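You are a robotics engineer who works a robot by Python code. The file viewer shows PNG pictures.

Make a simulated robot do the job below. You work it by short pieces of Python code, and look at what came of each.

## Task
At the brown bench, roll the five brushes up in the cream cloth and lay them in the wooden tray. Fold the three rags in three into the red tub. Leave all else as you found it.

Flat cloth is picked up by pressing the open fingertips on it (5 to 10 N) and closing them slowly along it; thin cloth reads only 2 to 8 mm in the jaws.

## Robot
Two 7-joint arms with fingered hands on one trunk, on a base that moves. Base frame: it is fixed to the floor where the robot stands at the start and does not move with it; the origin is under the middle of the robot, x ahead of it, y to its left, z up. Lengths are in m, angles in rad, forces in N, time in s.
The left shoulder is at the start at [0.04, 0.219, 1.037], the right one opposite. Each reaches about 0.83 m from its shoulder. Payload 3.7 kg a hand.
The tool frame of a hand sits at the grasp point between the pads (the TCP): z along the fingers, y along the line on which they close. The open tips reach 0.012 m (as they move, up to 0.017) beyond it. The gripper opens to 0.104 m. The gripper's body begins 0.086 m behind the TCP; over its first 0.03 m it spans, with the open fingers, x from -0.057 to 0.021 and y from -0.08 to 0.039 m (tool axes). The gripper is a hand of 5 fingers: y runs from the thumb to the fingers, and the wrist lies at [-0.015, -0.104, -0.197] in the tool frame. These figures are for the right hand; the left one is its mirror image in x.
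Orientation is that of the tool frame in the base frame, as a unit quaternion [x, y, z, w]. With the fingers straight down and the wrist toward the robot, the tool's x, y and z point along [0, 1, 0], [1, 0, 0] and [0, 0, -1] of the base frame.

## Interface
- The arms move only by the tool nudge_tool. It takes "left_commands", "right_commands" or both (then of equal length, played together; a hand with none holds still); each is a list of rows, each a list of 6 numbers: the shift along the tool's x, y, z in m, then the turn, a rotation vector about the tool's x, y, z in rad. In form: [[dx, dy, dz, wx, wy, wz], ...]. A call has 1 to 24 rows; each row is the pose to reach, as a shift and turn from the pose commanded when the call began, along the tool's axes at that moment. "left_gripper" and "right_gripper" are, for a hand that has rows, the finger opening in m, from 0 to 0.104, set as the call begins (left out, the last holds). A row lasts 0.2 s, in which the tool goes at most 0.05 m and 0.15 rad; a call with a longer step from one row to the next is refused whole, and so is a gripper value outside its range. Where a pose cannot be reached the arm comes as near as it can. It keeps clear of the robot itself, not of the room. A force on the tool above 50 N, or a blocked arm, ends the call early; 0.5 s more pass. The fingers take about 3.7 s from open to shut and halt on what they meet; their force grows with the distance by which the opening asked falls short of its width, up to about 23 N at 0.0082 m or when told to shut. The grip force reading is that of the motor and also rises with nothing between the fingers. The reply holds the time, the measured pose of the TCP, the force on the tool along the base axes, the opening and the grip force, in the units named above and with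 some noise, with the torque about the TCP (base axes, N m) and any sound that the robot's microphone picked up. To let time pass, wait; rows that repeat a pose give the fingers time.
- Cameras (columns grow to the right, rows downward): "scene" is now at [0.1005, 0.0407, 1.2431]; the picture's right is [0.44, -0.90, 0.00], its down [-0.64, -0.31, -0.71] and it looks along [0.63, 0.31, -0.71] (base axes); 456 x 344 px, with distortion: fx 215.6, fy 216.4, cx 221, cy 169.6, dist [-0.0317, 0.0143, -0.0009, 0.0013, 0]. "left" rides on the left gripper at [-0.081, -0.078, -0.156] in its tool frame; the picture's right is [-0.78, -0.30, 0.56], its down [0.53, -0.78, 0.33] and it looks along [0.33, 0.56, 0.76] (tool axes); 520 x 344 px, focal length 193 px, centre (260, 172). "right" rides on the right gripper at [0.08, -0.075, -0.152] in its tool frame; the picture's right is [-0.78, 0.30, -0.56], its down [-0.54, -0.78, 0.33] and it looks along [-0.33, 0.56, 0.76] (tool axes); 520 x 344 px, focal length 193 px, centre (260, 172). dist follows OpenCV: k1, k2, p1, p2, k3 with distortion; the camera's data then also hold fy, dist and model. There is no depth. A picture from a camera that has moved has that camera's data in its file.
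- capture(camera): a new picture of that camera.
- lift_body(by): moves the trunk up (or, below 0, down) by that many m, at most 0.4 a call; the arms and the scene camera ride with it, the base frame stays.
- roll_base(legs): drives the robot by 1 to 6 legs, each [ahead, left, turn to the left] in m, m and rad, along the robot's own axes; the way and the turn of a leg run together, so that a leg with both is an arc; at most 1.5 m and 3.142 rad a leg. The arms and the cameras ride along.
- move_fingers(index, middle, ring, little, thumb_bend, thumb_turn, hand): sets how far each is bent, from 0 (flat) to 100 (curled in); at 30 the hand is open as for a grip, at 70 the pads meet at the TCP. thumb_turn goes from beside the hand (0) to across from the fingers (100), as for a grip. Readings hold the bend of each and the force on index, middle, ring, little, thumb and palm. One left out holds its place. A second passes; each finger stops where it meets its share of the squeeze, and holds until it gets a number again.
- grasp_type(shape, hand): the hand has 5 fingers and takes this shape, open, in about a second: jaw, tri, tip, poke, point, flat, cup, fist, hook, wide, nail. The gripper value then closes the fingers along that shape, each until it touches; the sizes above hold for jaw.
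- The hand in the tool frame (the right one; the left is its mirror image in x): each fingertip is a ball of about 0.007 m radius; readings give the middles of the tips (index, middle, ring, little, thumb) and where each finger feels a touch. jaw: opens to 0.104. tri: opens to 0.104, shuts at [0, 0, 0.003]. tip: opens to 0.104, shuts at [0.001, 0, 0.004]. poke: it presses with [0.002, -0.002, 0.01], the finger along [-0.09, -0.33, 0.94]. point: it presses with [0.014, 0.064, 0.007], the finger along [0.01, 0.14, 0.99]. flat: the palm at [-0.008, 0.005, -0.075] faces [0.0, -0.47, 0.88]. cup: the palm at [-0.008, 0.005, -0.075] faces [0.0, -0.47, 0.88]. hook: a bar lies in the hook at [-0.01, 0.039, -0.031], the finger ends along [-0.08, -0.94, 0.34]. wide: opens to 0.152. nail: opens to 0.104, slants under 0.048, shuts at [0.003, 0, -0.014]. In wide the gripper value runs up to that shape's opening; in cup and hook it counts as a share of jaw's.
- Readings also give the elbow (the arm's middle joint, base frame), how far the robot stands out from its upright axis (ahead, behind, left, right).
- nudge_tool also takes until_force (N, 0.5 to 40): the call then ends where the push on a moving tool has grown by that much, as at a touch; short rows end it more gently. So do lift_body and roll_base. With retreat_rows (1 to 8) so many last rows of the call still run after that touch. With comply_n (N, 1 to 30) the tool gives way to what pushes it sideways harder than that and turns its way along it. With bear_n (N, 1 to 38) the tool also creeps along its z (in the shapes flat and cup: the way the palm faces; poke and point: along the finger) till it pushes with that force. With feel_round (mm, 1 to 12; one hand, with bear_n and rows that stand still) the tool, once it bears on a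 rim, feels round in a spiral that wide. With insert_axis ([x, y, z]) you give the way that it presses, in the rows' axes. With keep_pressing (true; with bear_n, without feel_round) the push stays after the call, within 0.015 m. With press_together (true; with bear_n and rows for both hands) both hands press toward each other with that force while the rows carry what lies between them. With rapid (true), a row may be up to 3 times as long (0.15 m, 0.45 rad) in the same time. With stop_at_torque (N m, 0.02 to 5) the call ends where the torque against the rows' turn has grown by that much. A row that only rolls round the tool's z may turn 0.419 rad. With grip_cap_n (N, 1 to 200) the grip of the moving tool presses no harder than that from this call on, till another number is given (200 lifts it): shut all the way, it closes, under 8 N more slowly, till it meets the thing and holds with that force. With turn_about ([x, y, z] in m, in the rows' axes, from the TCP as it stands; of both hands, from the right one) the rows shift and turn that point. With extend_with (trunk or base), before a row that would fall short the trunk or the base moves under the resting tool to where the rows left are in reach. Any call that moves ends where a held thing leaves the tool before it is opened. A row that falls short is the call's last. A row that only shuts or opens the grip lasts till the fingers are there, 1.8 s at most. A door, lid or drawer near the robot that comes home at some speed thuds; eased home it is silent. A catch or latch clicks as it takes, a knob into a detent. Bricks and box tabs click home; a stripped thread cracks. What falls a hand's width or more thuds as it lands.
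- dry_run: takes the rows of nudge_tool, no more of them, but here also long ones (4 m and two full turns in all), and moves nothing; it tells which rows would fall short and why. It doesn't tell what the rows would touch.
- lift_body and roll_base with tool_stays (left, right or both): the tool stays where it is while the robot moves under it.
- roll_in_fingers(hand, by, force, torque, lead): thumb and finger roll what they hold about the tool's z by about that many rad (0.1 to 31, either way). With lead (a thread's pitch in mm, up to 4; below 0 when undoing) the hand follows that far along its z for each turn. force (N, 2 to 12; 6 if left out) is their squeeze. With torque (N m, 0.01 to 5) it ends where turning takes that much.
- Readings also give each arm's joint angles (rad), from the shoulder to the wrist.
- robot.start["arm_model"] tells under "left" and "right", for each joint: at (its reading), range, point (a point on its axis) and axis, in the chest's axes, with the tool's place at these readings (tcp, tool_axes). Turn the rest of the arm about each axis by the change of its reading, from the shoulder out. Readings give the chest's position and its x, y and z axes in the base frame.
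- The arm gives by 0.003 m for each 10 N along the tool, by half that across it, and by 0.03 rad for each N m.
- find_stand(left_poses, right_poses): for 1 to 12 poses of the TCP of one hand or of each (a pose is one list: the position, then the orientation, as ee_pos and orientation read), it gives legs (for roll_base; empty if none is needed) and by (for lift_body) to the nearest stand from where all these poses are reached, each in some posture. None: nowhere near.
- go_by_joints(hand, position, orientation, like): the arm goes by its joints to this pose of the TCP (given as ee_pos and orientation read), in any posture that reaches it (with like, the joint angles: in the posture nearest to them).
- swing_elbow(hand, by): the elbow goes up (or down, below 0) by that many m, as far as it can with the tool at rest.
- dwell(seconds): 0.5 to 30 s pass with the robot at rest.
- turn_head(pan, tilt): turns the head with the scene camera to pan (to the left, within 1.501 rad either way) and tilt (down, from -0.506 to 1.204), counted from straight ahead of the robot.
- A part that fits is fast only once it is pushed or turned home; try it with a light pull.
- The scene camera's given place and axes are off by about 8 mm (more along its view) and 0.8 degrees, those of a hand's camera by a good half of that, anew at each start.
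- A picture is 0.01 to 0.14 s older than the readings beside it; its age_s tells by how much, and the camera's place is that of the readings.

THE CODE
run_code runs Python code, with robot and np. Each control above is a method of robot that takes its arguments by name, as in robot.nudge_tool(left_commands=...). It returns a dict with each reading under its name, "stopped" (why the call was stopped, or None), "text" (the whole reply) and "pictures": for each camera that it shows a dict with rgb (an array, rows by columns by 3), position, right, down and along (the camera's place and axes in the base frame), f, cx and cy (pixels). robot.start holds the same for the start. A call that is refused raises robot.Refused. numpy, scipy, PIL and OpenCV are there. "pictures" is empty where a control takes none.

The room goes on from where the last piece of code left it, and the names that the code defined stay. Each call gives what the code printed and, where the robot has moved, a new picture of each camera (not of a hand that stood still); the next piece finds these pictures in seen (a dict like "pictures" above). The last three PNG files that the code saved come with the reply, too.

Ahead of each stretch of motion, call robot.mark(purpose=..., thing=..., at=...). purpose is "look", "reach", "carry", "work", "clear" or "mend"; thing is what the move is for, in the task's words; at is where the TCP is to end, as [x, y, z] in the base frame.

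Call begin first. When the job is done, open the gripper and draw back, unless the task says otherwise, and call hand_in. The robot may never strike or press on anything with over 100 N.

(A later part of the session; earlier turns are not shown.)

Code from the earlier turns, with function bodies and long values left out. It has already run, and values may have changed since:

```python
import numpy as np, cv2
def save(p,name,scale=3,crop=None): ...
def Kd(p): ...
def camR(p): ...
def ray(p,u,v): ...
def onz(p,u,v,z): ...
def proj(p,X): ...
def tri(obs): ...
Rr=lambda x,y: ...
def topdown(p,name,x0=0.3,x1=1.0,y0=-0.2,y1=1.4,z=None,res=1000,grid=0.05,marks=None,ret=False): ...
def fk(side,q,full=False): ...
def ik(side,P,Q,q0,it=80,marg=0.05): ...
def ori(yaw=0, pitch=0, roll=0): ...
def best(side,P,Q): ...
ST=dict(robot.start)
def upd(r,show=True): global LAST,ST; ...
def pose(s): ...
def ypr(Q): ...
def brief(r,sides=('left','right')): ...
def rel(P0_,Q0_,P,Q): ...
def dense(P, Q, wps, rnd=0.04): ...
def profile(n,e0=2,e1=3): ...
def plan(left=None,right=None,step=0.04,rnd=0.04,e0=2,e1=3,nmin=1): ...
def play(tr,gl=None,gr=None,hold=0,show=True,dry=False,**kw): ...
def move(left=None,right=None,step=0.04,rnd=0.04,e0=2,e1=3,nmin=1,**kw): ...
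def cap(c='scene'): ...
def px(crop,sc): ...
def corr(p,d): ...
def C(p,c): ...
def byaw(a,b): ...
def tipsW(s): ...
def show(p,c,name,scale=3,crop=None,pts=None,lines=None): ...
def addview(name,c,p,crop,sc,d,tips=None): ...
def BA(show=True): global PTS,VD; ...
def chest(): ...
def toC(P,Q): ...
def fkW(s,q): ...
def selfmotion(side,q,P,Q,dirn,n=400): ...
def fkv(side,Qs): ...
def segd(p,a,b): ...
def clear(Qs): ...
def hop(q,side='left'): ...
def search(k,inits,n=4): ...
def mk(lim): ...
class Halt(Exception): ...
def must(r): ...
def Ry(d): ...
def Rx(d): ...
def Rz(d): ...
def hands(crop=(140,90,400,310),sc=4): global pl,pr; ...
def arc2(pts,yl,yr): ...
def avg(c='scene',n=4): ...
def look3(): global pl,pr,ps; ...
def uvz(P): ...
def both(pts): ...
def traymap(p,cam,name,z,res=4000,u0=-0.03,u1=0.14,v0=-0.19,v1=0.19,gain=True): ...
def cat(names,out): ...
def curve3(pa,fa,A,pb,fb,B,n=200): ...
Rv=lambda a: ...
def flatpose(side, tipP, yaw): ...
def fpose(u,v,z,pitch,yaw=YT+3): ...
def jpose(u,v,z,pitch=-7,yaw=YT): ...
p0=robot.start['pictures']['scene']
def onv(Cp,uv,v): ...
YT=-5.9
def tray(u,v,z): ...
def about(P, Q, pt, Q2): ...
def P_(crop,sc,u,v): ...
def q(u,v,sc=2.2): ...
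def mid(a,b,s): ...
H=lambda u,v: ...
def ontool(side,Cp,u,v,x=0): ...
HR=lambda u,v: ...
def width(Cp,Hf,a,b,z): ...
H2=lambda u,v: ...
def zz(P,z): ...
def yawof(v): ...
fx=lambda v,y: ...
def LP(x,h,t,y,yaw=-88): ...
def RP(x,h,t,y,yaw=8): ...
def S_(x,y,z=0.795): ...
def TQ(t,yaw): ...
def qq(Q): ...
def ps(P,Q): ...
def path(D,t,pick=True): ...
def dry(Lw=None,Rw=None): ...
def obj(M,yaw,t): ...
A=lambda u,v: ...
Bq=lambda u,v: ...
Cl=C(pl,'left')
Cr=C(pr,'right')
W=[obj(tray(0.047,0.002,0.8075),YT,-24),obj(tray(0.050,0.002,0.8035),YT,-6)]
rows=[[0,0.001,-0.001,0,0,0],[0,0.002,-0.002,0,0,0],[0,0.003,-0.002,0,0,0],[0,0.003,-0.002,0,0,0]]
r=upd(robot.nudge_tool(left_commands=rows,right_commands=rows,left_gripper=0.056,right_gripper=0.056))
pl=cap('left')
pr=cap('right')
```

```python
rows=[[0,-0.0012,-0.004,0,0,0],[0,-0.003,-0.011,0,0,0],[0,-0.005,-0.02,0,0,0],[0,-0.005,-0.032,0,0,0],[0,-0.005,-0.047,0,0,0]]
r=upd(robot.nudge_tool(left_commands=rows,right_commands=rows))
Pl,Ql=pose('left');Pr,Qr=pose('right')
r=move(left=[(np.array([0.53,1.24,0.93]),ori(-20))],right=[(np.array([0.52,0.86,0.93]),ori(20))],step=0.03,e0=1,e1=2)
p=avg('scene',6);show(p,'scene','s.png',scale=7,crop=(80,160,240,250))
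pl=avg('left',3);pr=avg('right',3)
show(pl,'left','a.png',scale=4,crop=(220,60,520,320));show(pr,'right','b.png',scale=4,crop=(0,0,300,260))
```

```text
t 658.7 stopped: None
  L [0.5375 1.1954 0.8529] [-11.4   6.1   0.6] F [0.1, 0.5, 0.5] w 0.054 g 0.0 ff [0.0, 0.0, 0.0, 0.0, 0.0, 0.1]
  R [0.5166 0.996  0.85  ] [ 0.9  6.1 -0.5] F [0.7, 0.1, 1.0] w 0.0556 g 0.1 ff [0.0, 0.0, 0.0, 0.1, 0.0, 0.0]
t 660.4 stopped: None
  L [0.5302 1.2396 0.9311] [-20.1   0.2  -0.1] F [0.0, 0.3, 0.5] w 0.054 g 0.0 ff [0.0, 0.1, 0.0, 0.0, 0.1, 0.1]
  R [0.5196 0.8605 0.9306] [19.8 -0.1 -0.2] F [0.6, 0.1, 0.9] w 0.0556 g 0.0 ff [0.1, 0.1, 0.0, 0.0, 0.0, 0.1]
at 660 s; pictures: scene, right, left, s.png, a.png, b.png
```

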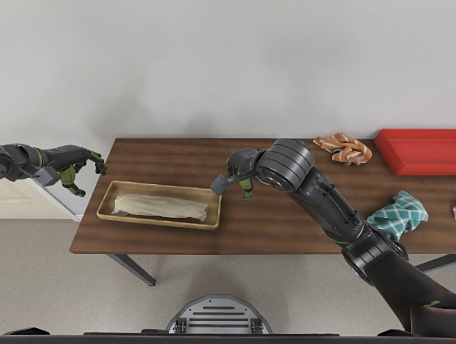

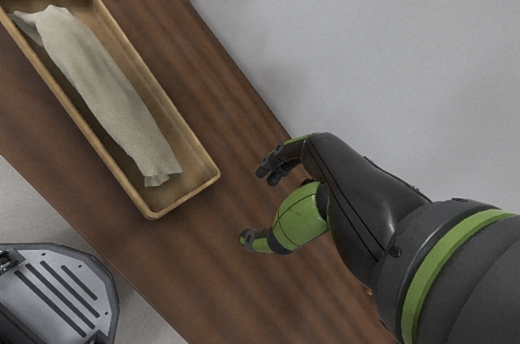

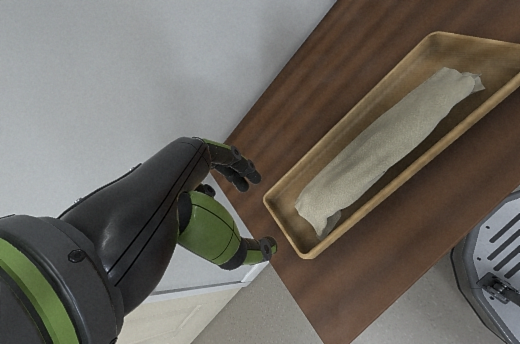

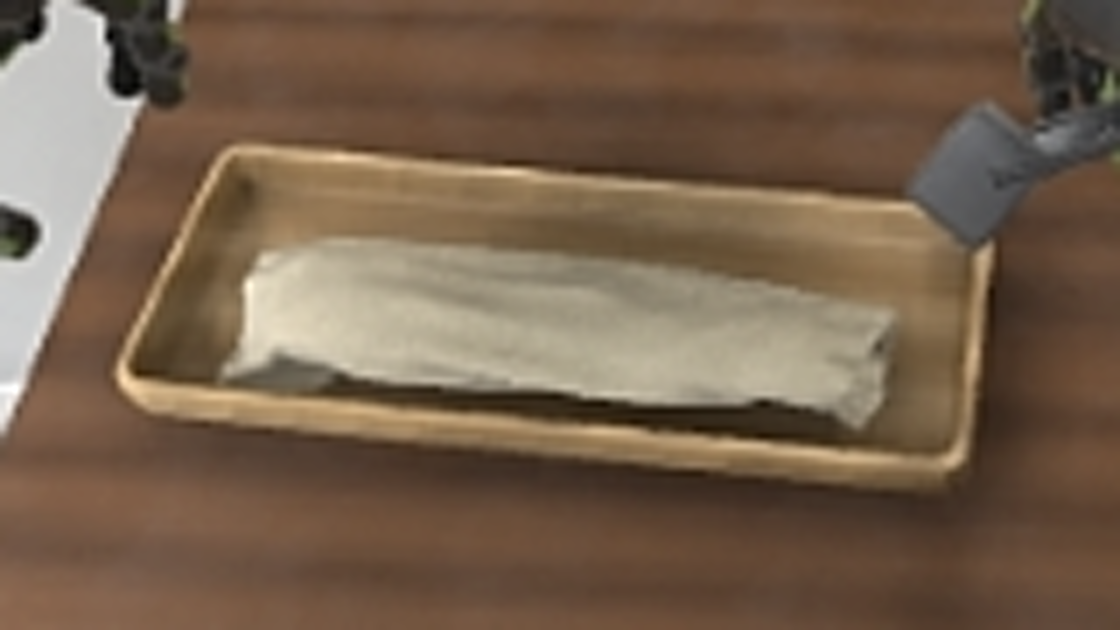

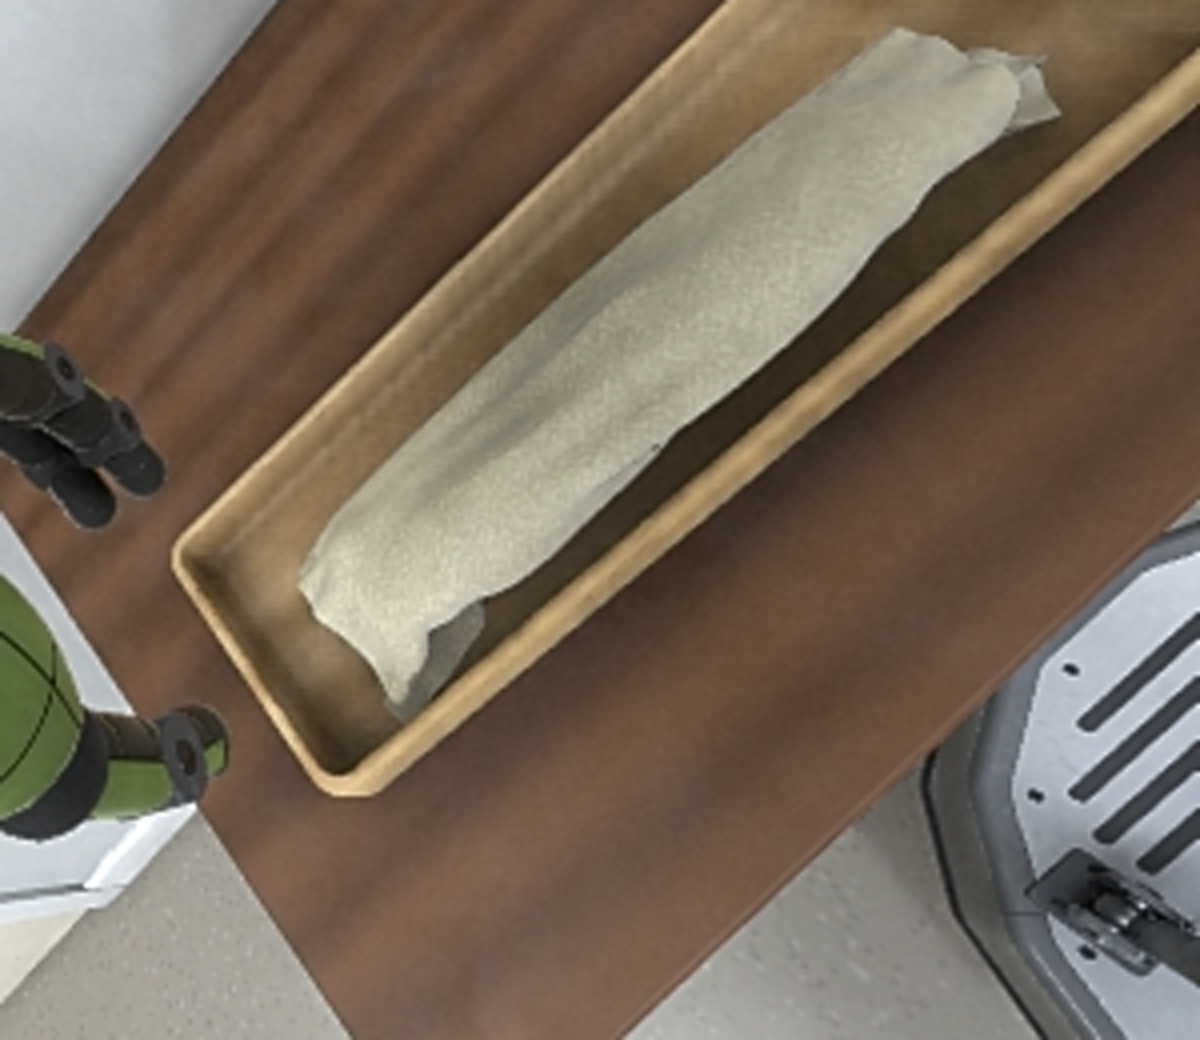

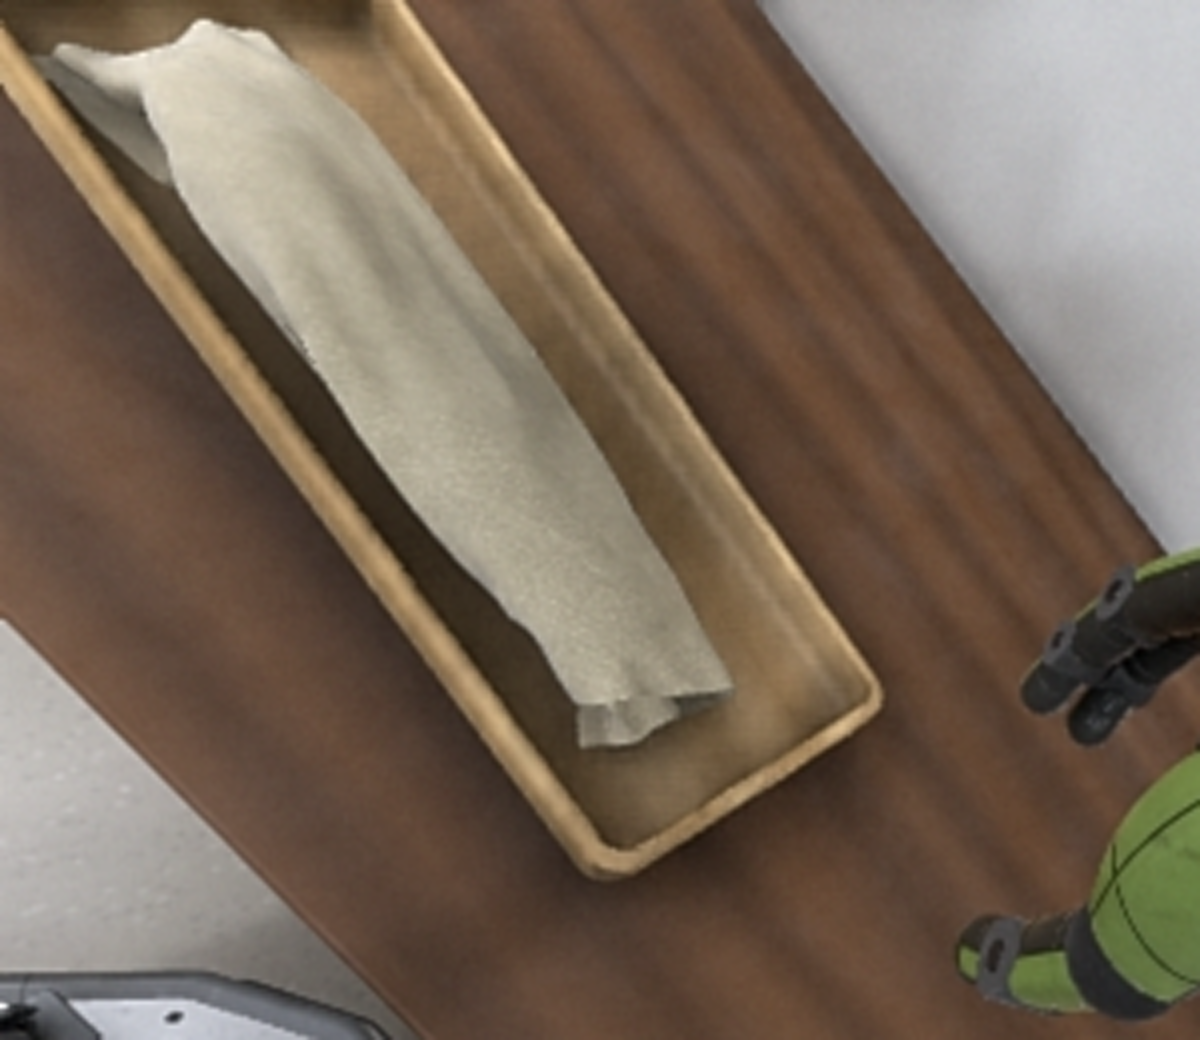

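```python
Cl=C(pl,'left');Cr=C(pr,'right');Cs=C(p,'scene')
# front edge of the base platform seen from scene and from hand cameras
for z_ in (0.1,0.2,0.25,0.3):
    print(z_,np.round(onz(Cs,218,294,z_),3),np.round(onz(Cl,451,255,z_),3),np.round(onz(Cr,119,300,z_),3))
print(ST['robot x, y, heading'],ST['stands out'])
show(p,'scene','s.png',scale=2.6)
```

```text
0.1 [0.392 0.924 0.1  ] [0.34  1.072 0.1  ] [0.324 0.785 0.1  ]
0.2 [0.378 0.923 0.2  ] [0.349 1.083 0.2  ] [0.332 0.797 0.2  ]
0.25 [0.371 0.923 0.25 ] [0.353 1.089 0.25 ] [0.337 0.804 0.25 ]
0.3 [0.365 0.922 0.3  ] [0.358 1.095 0.3  ] [0.341 0.81  0.3  ]
[0.1218, 0.915, 0.0] [0.48, 0.33, 0.6, 0.38]
at 660 s; pictures: s.png
```

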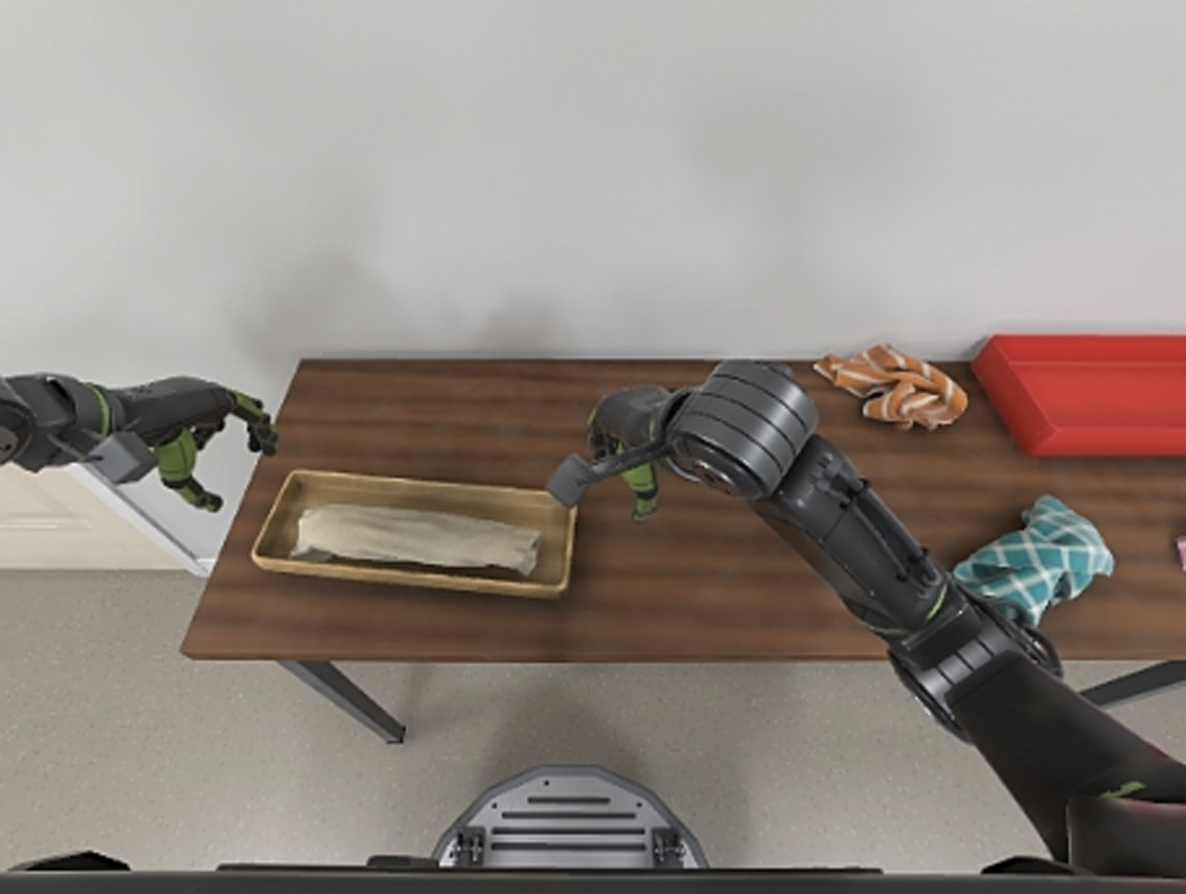

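```python
ps_=avg('scene',4)
show(ps_,'scene','a.png',3)
show(p0,'scene','b.png',3)
print(ST['robot x, y, heading'],ST['stands out'],ST['chest position'],ST['head pan, tilt'])
print(pose('left'),pose('right'))
print(ST['left_elbow'],ST['right_elbow'])
print(ps_['position'])
```

```text
[0.1218, 0.915, 0.0] [0.48, 0.33, 0.6, 0.38] [0.122, 0.919, 1.1783] [0.0, 0.901]
(array([0.5302, 1.2396, 0.9311]), array([[ 0.3438,  0.939 ,  0.0023],
       [ 0.939 , -0.3438, -0.0033],
       [-0.0023,  0.0033, -1.    ]])) (array([0.5196, 0.8605, 0.9306]), array([[-0.3386,  0.9409, -0.0007],
       [ 0.9409,  0.3386, -0.0044],
       [-0.0039, -0.0021, -1.    ]]))
[0.1949, 1.4519, 1.169] [0.342, 0.605, 0.9361]
[0.2242 0.9189 1.3751]
at 660 s; pictures: a.png, b.png
```

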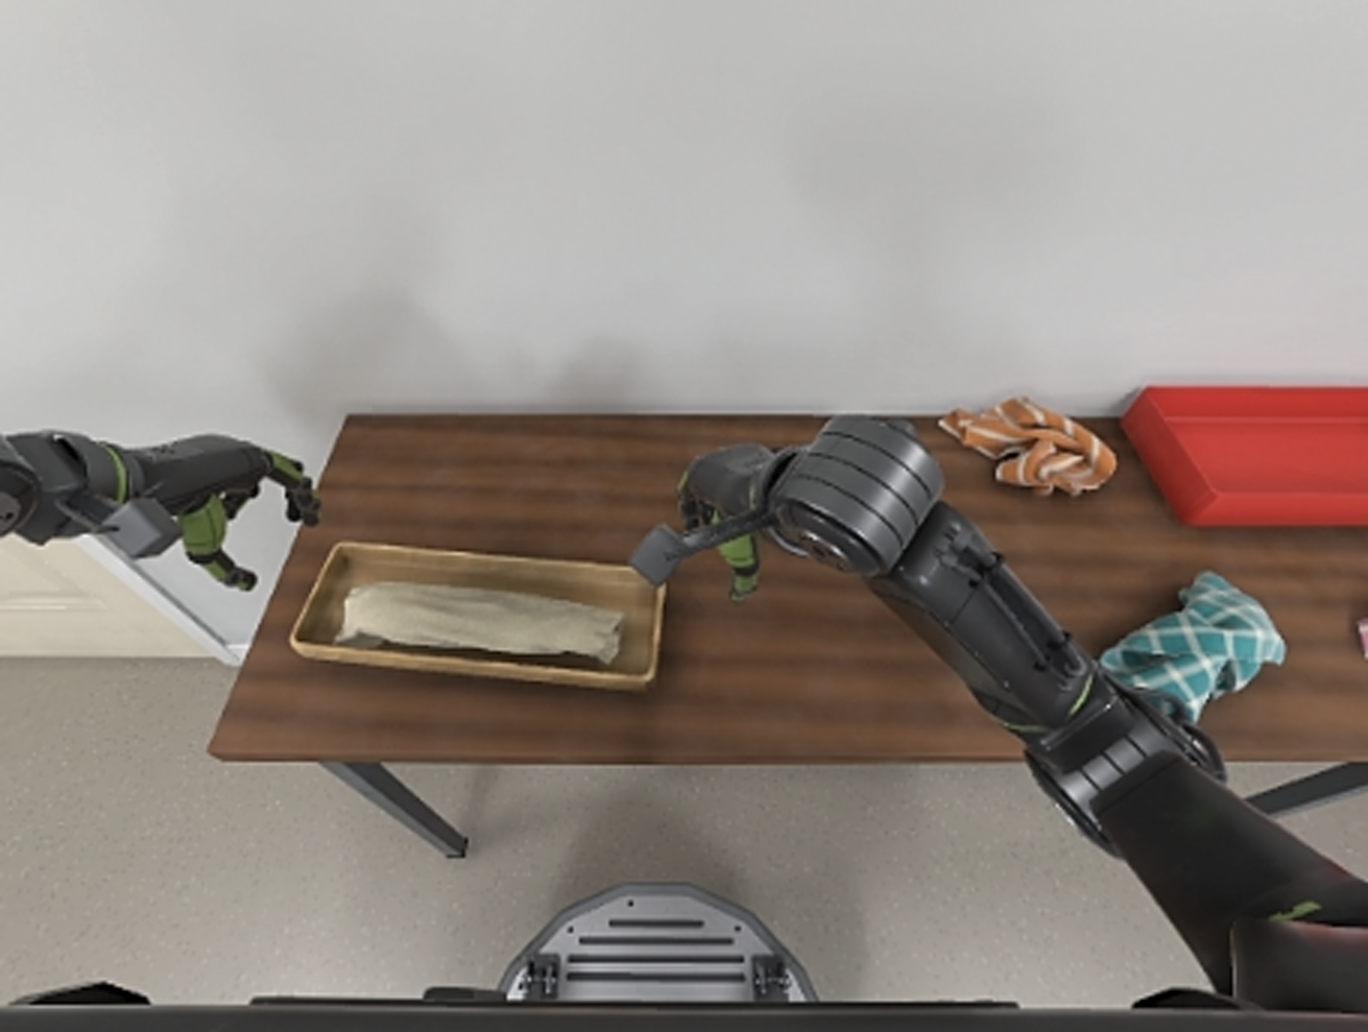

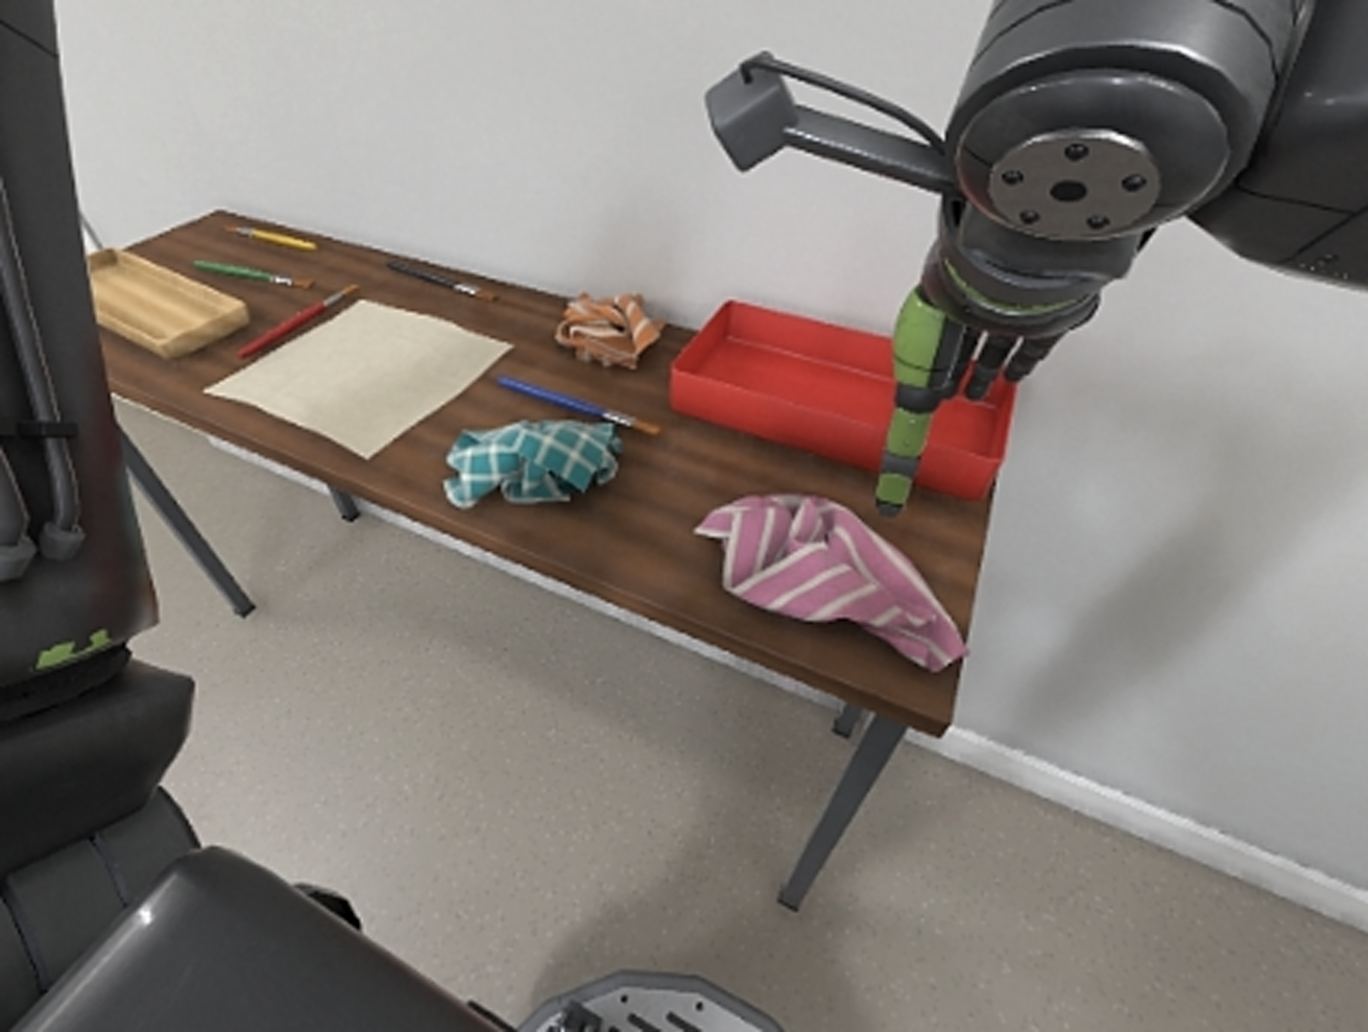

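```python
robot.mark(purpose='reach',thing='rags',at=[0.55,0.18,0.93])
r=upd(robot.roll_base(legs=[[0.028,-0.68,0.0]]))
print(ST['robot x, y, heading'],ST['chest position'])
pS=avg('scene',5);show(pS,'scene','a.png',3)
pR=avg('right',4);show(pR,'right','b.png',3)
pL=avg('left',4);show(pL,'left','c.png',3)
```

```text
t 664.3 stopped: None
  L [0.5548 0.5576 0.9304] [-19.7   0.2  -0.1] F [0.0, 0.3, 0.5] w 0.054 g 0.0 ff [0.2, 0.0, 0.1, 0.0, 0.0, 0.1]
  R [0.5466 0.1782 0.9306] [20.  -0.2 -0.3] F [0.4, -0.1, 0.4] w 0.0556 g 0.1 ff [0.0, 0.0, 0.1, 0.0, 0.0, 0.1]
[0.1498, 0.234, 0.005] [0.1487, 0.2346, 1.1784]
at 664 s; pictures: scene, right, left, a.png, b.png, c.png
```

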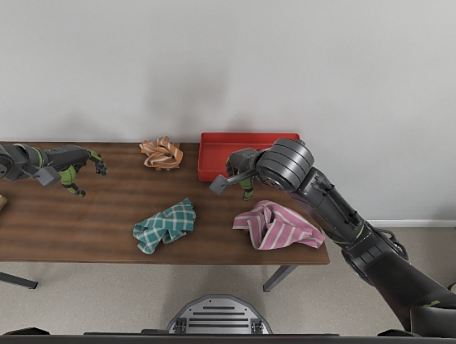

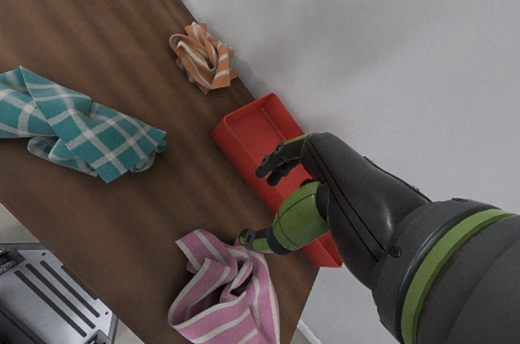

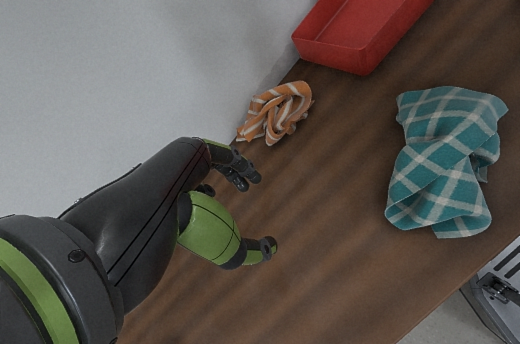

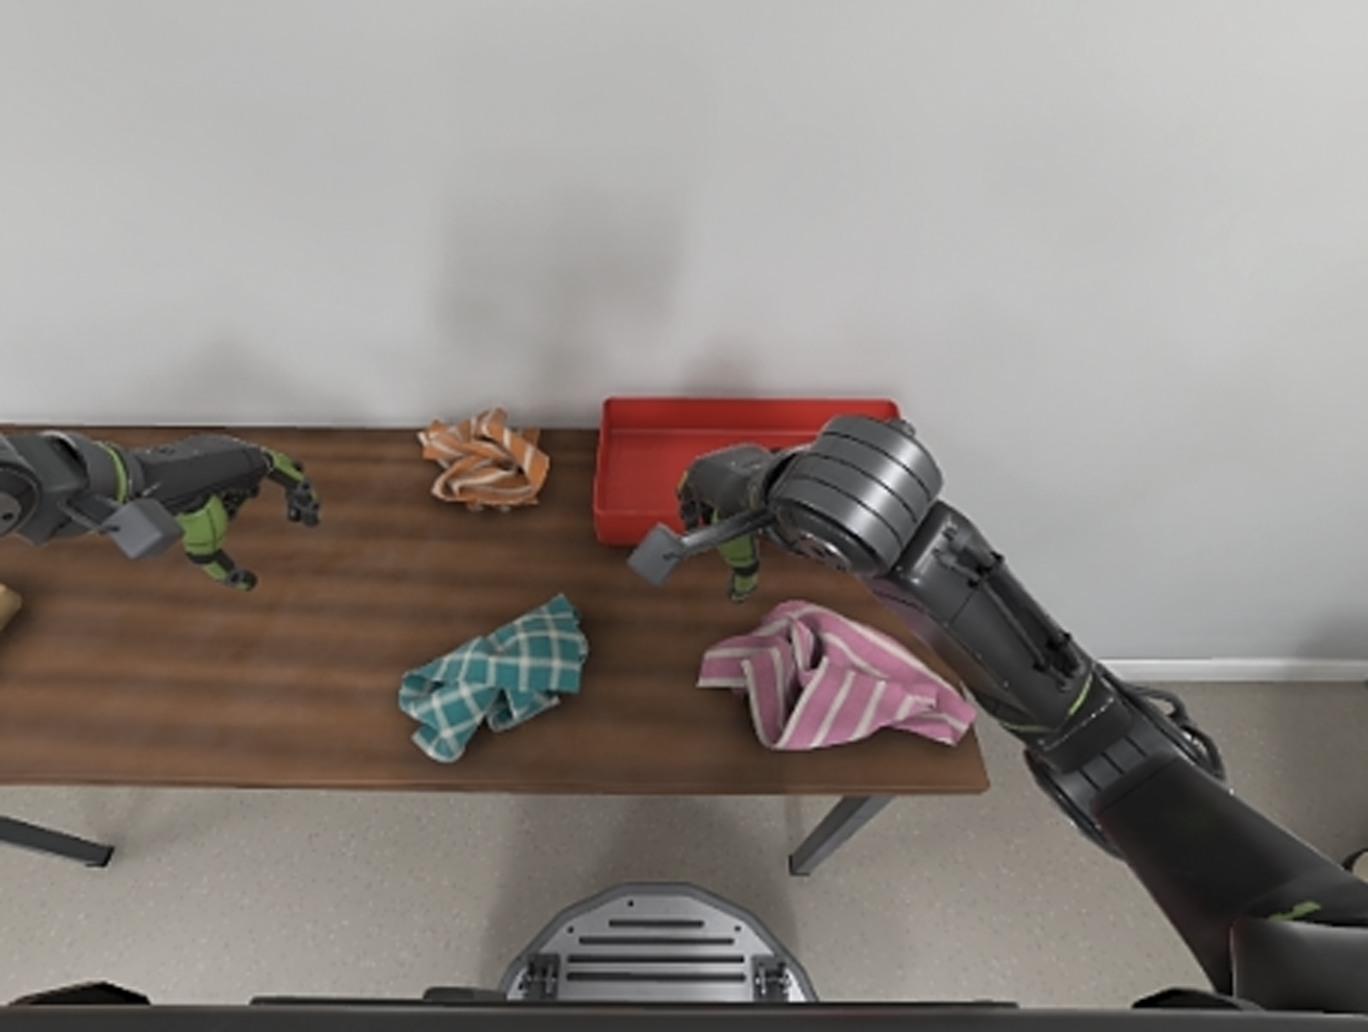

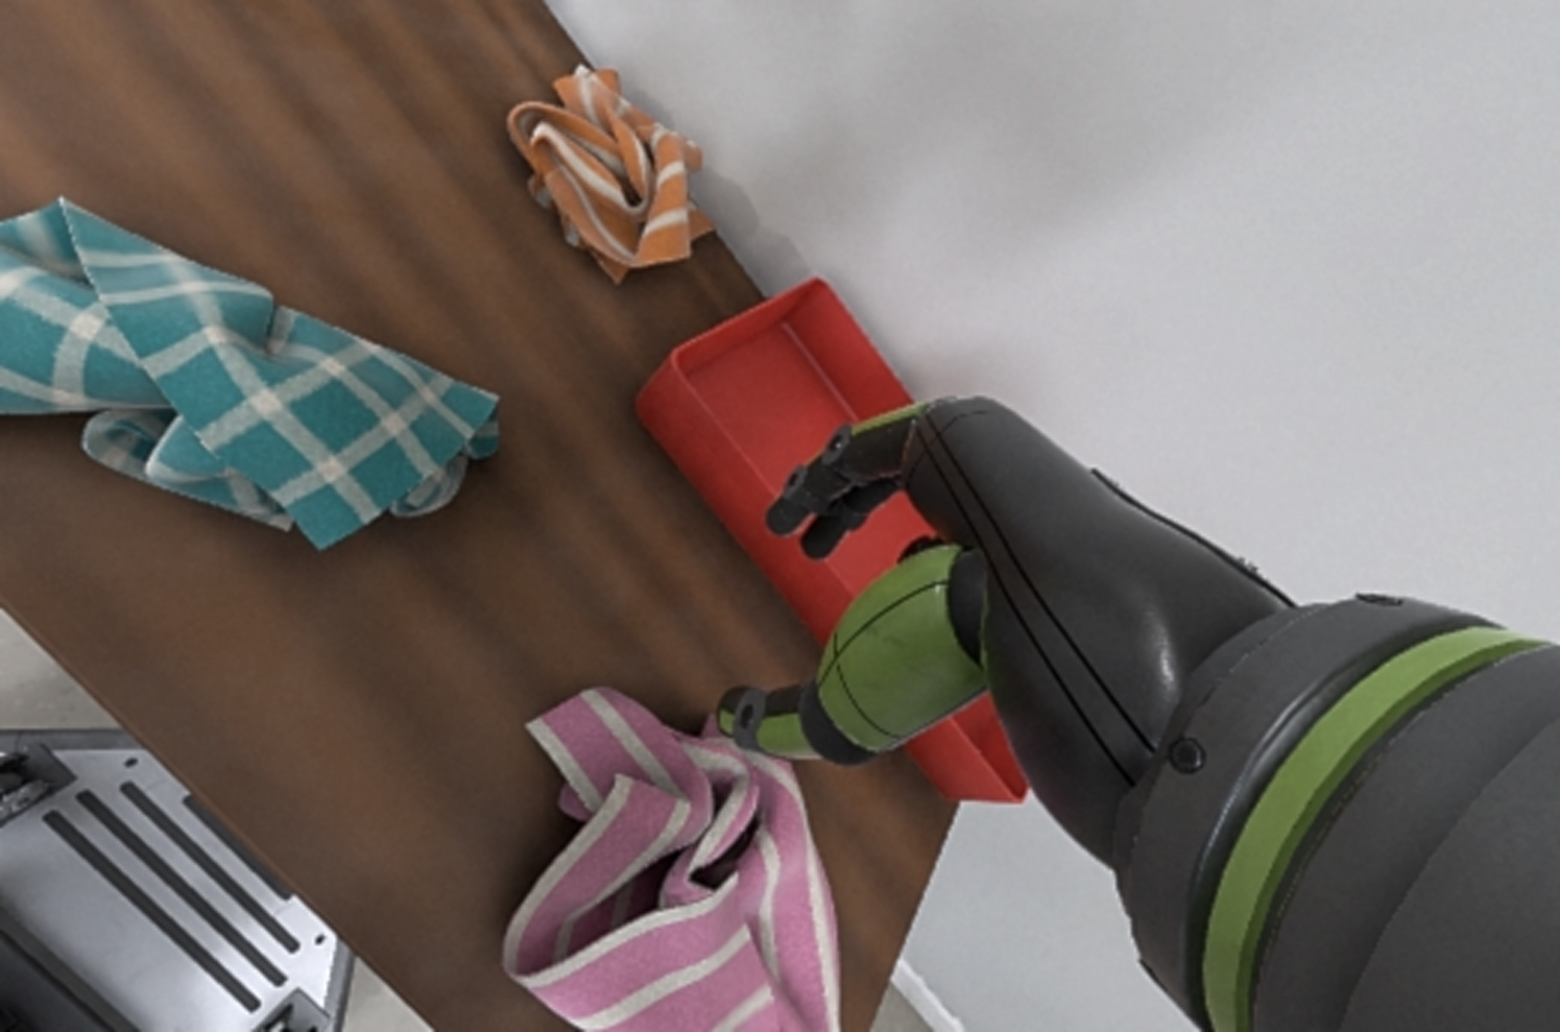

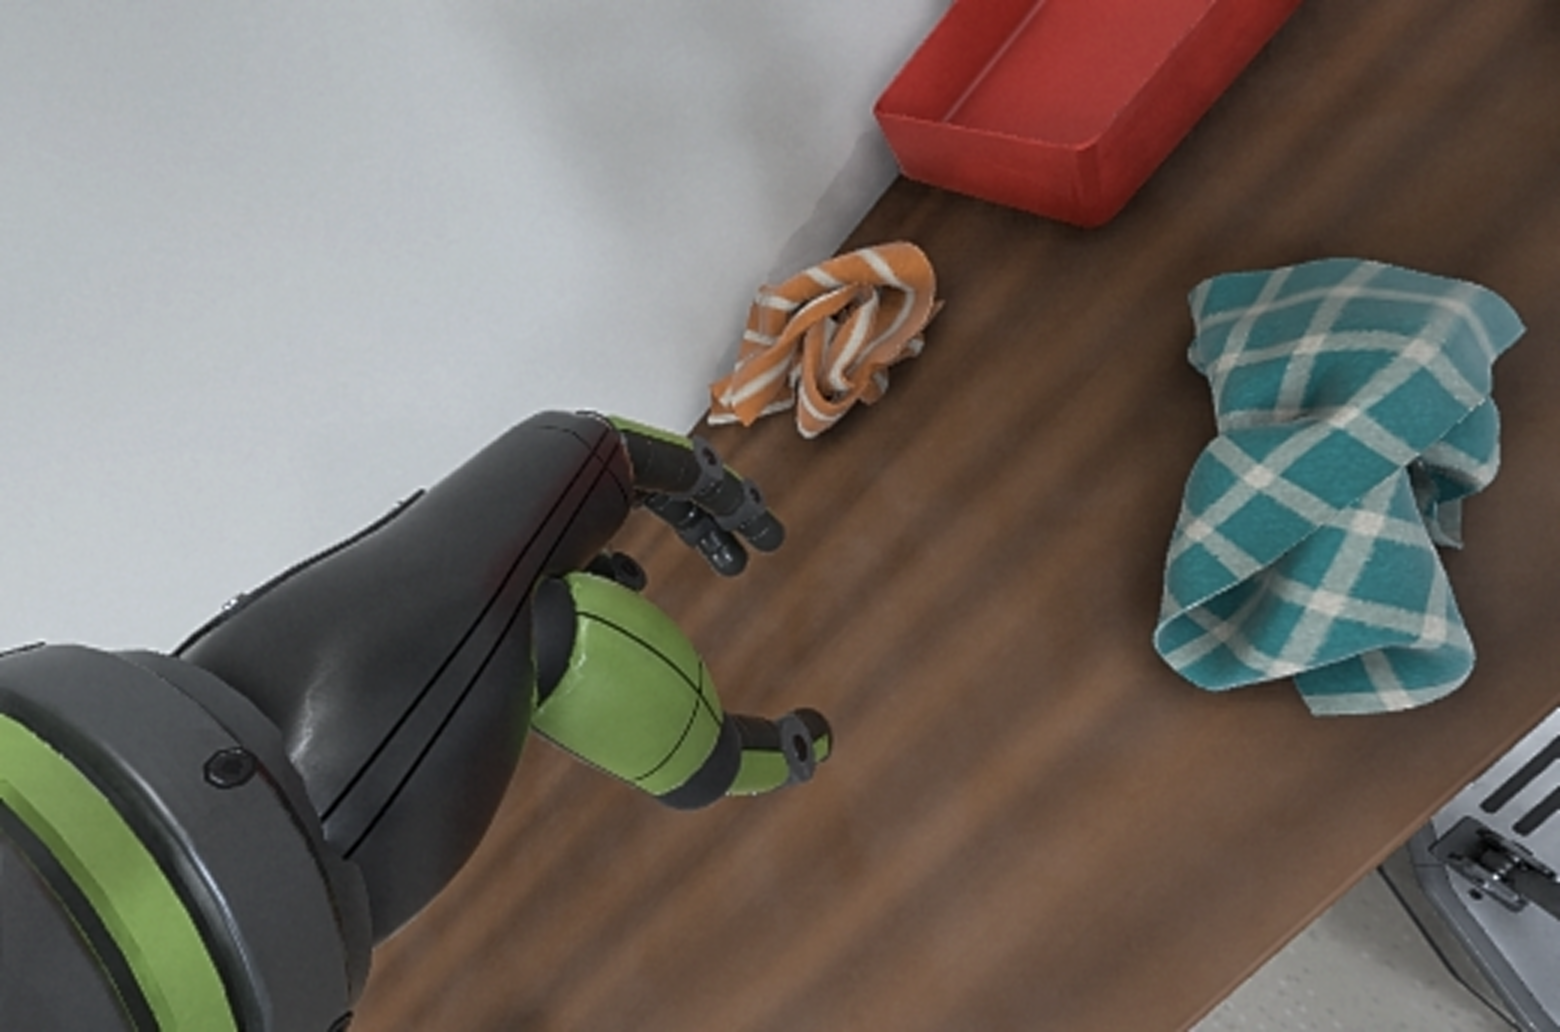

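```python
pL=avg('left',8);pR=avg('right',8);pS=avg('scene',8)
show(pL,'left','a.png',7,(375,75,520,250))
show(pR,'right','b.png',7,(0,55,180,195))
show(pS,'scene','c.png',8,(125,190,335,262))
cL,cR,cS=C(pL,'left'),C(pR,'right'),C(pS,'scene')
print('A',tri([(cL,1526/3,330/3),(cR,320/3,548/3)]),tri([(cL,1526/3,330/3),(cR,320/3,548/3),(cS,580/3,692/3)]))
print('fold',tri([(cL,1155/3,640/3),(cR,62/3,198/3)]))
print('B',onz(cL,1312/3,714/3,0.785),onz(cS,412/3,738/3,0.785))
```

```text
A (array([0.479 , 0.3071, 0.7949]), [0.0013, 0.0013]) (array([0.4796, 0.3068, 0.7957]), [0.0022, 0.0006, 0.0016])
fold (array([0.4959, 0.4743, 0.7975]), [0.0027, 0.0027])
B [0.4427 0.4617 0.785 ] [0.44   0.4581 0.785 ]
at 664 s; pictures: a.png, b.png, c.png
```

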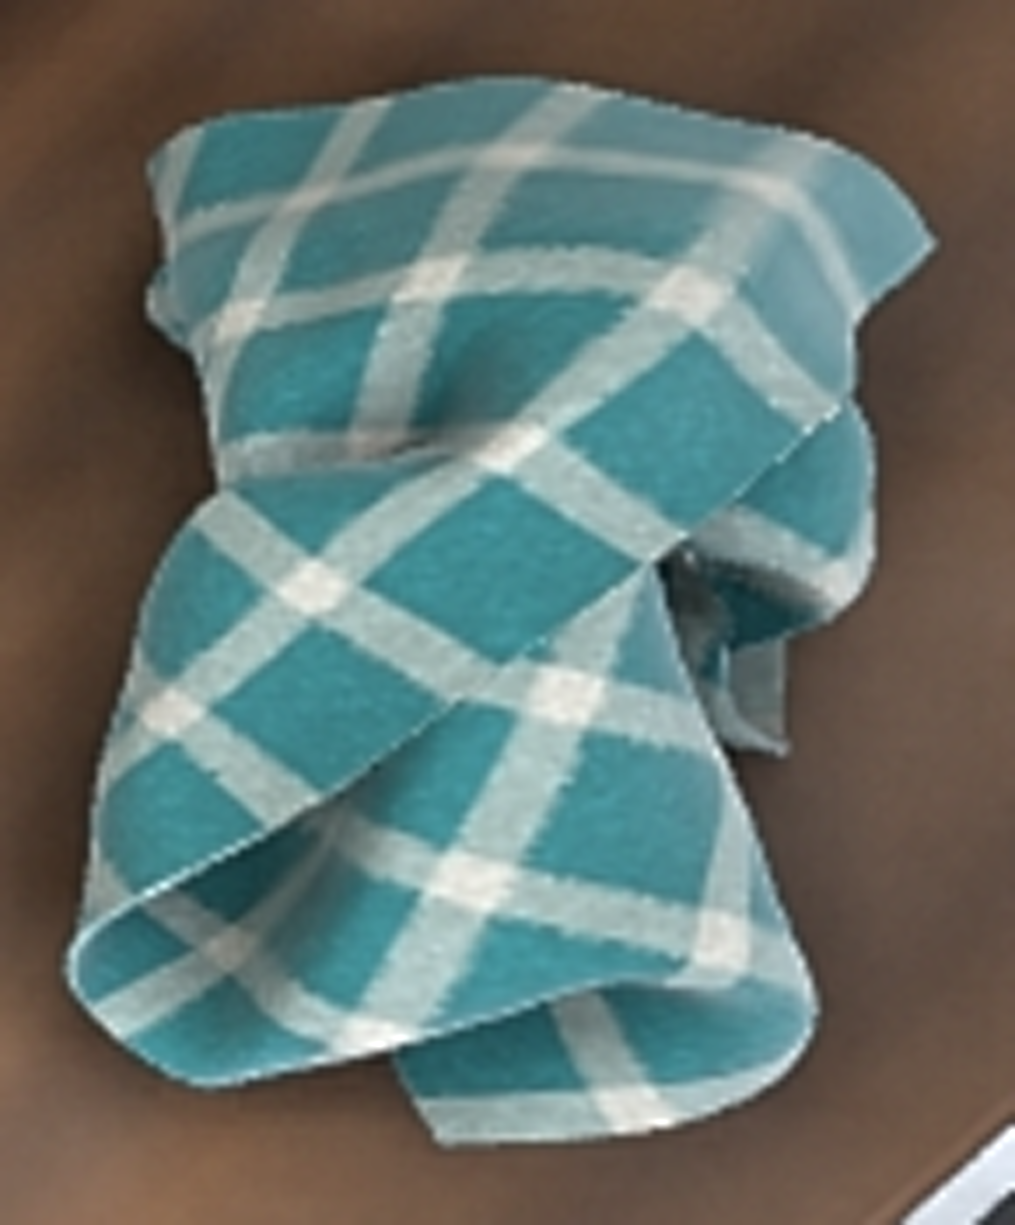

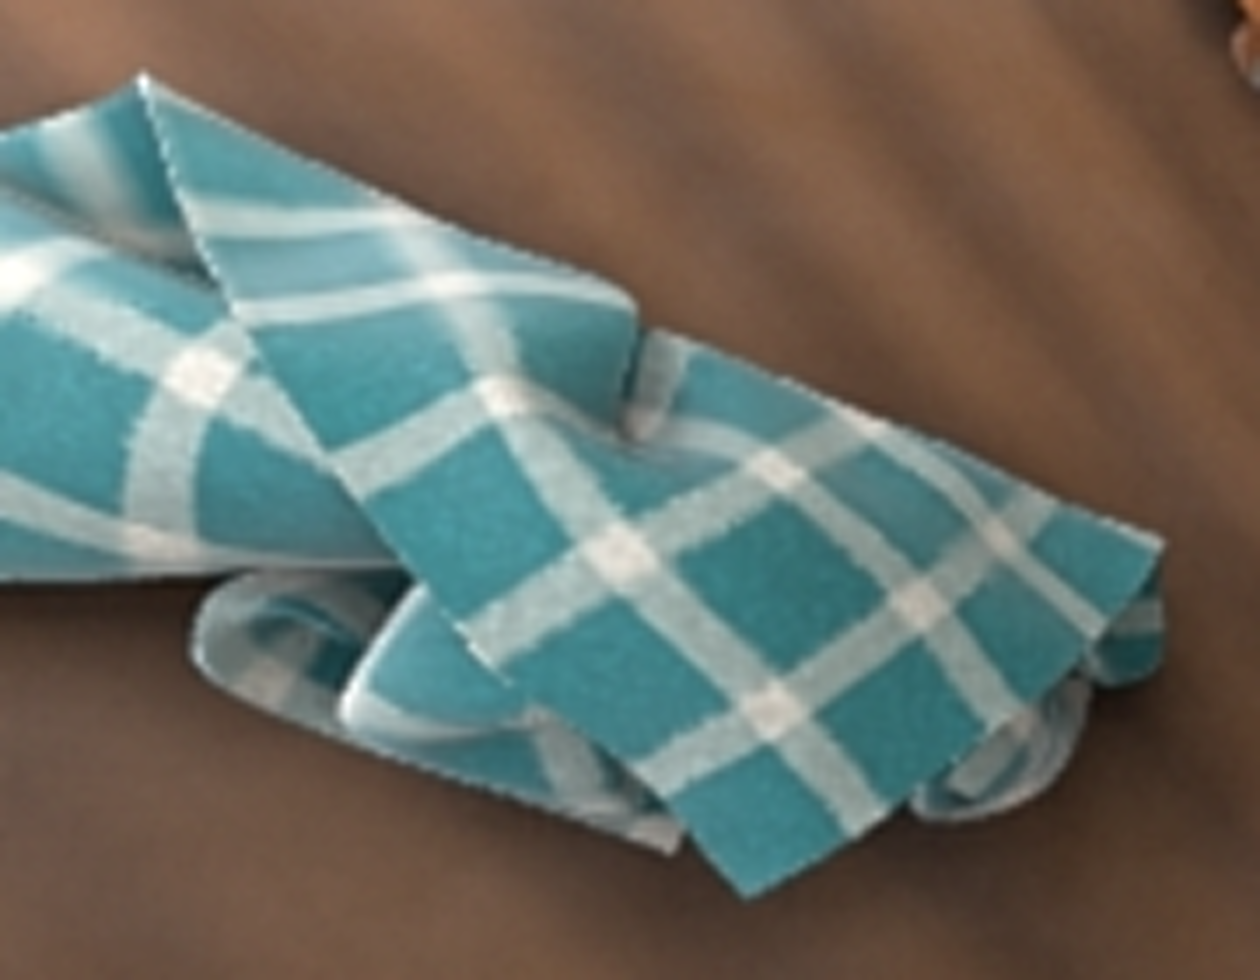

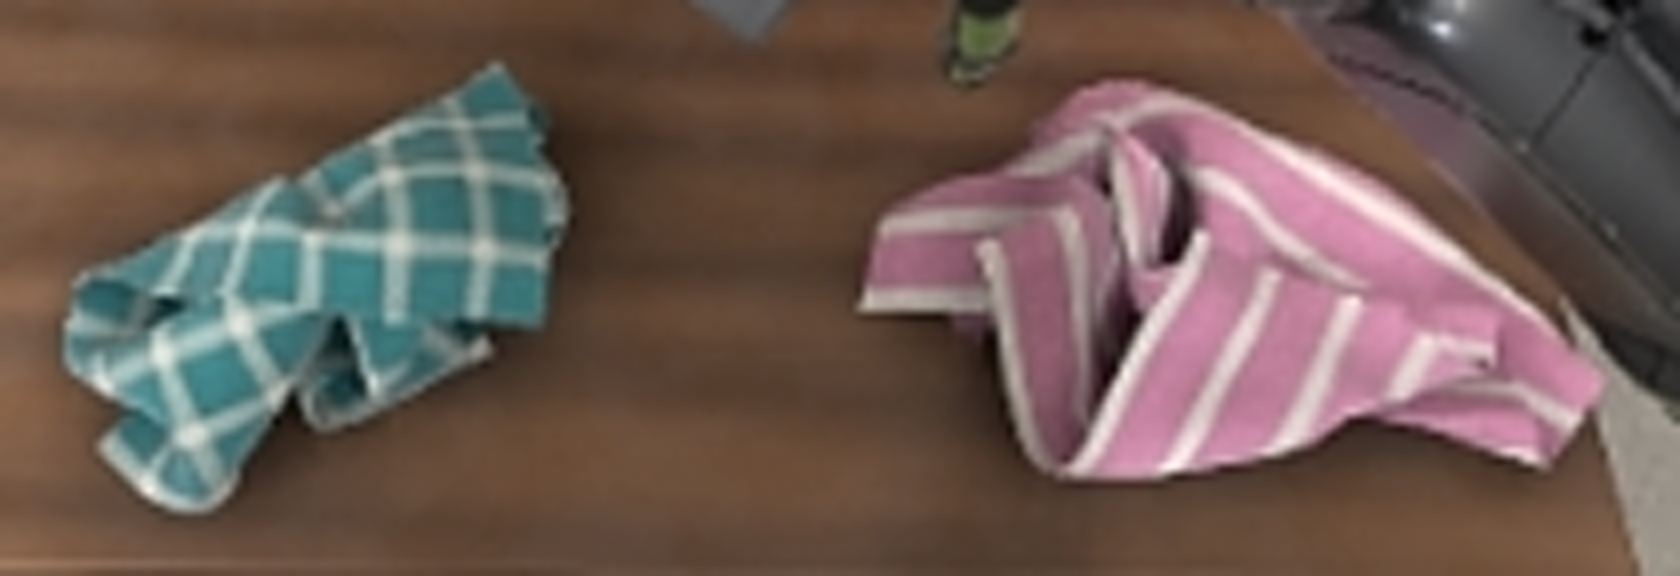

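```python
def uz(u,v,sc,crop): return ((u+.5)/sc-.5+crop[0],(v+.5)/sc-.5+crop[1])
fl=lambda u,v:(cL,*uz(u,v,7,(375,75)));fr=lambda u,v:(cR,*uz(u,v,7,(0,55)));fs=lambda u,v:(cS,*uz(u,v,8,(125,190)))
for n,a,b in [('A',(935,240),(750,897)),('c11',(780,185),(772,712)),('c21',(690,290),(622,553)),('c12',(515,152),(918,606)),('hy1',(855,320),(655,787)),('hy2',(820,415),(487,648)),('hx1',(805,135),(865,825)),('hx2',(570,85),(1010,725)),('c31',(515,443),(507,397)),('c41',(315,590),(440,285))]:
    print(n,tri([fl(*a),fr(*b)]))
print('third corner',tri([fr(675,850),fs(490,350)]),onz(*fr(675,850),0.783))
print('loop',onz(*fr(915,805),0.783),onz(*fr(1080,740),0.783))
print('Bflap',[onz(*fl(*p),0.785) for p in [(440,1142),(395,1055),(640,1130),(810,1030)]])
print(ST['right_fingertips'],ST['right_bend'],ST['right_width'])
print(ST['right_joint angles'],ST['left_joint angles'])
print([j['range'] for j in robot.start['arm_model']['right']['joints']] if 'joints' in robot.start['arm_model']['right'] else robot.start['arm_model']['right'])
```

```text
A (array([0.4794, 0.3067, 0.7959]), [0.0008, 0.0008])
c11 (array([0.4955, 0.3239, 0.8246]), [0.0013, 0.0013])
c21 (array([0.4923, 0.3511, 0.838 ]), [0.0013, 0.0013])
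c12 (array([0.5254, 0.3295, 0.8252]), [0.0009, 0.0009])
hy1 (array([0.4789, 0.3281, 0.8051]), [0.001, 0.001])
hy2 (array([0.4727, 0.3529, 0.8215]), [0.0013, 0.0013])
hx1 (array([0.499 , 0.3045, 0.8089]), [0.0001, 0.0001])
hx2 (array([0.5289, 0.307 , 0.8117]), [0.0002, 0.0002])
c31 (array([0.4952, 0.38  , 0.8379]), [0.0016, 0.0016])
c41 (array([0.5023, 0.4074, 0.827 ]), [0.001, 0.001])
third corner (array([0.4807, 0.3286, 0.7741]), [0.0018, 0.0018]) [0.4786 0.3241 0.783 ]
loop [0.5137 0.3102 0.783 ] [0.5469 0.3053 0.783 ]
Bflap [array([0.4428, 0.4613, 0.785 ]), array([0.4543, 0.4539, 0.785 ]), array([0.4281, 0.4433, 0.785 ]), array([0.4235, 0.4183, 0.785 ])]
[[0.0095, 0.0356, 0.0036], [-0.0085, 0.0347, 0.0038], [-0.0248, -0.0068, -0.0564], [-0.0367, -0.0083, -0.0622], [0.0002, -0.0361, 0.0032]] [48.0, 48.0, 95.0, 96.0, 48.0, 100.0] 0.0556
[0.595, 0.335, -0.726, 2.278, 0.398, -1.861, 0.639] [1.068, 1.527, -1.241, 2.183, 1.199, -0.833, 0.429]
{'at': [2.00975, 0.23405, -1.43536, 1.82631, 1.40377, -1.70746, 1.57132], 'range': [[-1.15192, 2.96706], [-0.40143, 2.56563], [-2.56563, 2.56563], [0.03491, 2.51327], [-2.86234, 2.86234], [-2.00713, 2.00713], [-3.00197, 3.00197]], 'point': [[0.0394, -0.1521, 0.0004], [0.0394, -0.2206, 0.0003], [0.1231, -0.2428, 0.0397], [0.3216, -0.2751, 0.1359], [0.3322, -0.1819, 0.1553], [0.3169, 0.0154, 0.1771], [0.3497, 0.0153, 0.133]], 'axis': [[0.0, -1.0, -0.0014], [0.4256, 0.0013, -0.9049], [0.8803, -0.2325, 0.4136], [-0.45, -0.1326, 0.8831], [-0.0768, 0.991, 0.1096], [0.8025, -0.0038, 0.5967], [0.5967, -0.0025, -0.8025]], 'slides': [False, False, False, False, False, False, False], 'tcp': [0.4201, 0.03, -0.0208], 'tool_axes': [[0.005, 1.0, 0.0006], [1.0, -0.005, -0.0064], [-0.0064, 0.0006, -1.0]]}
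at 664 s; pictures: none, as the robot has not moved
```

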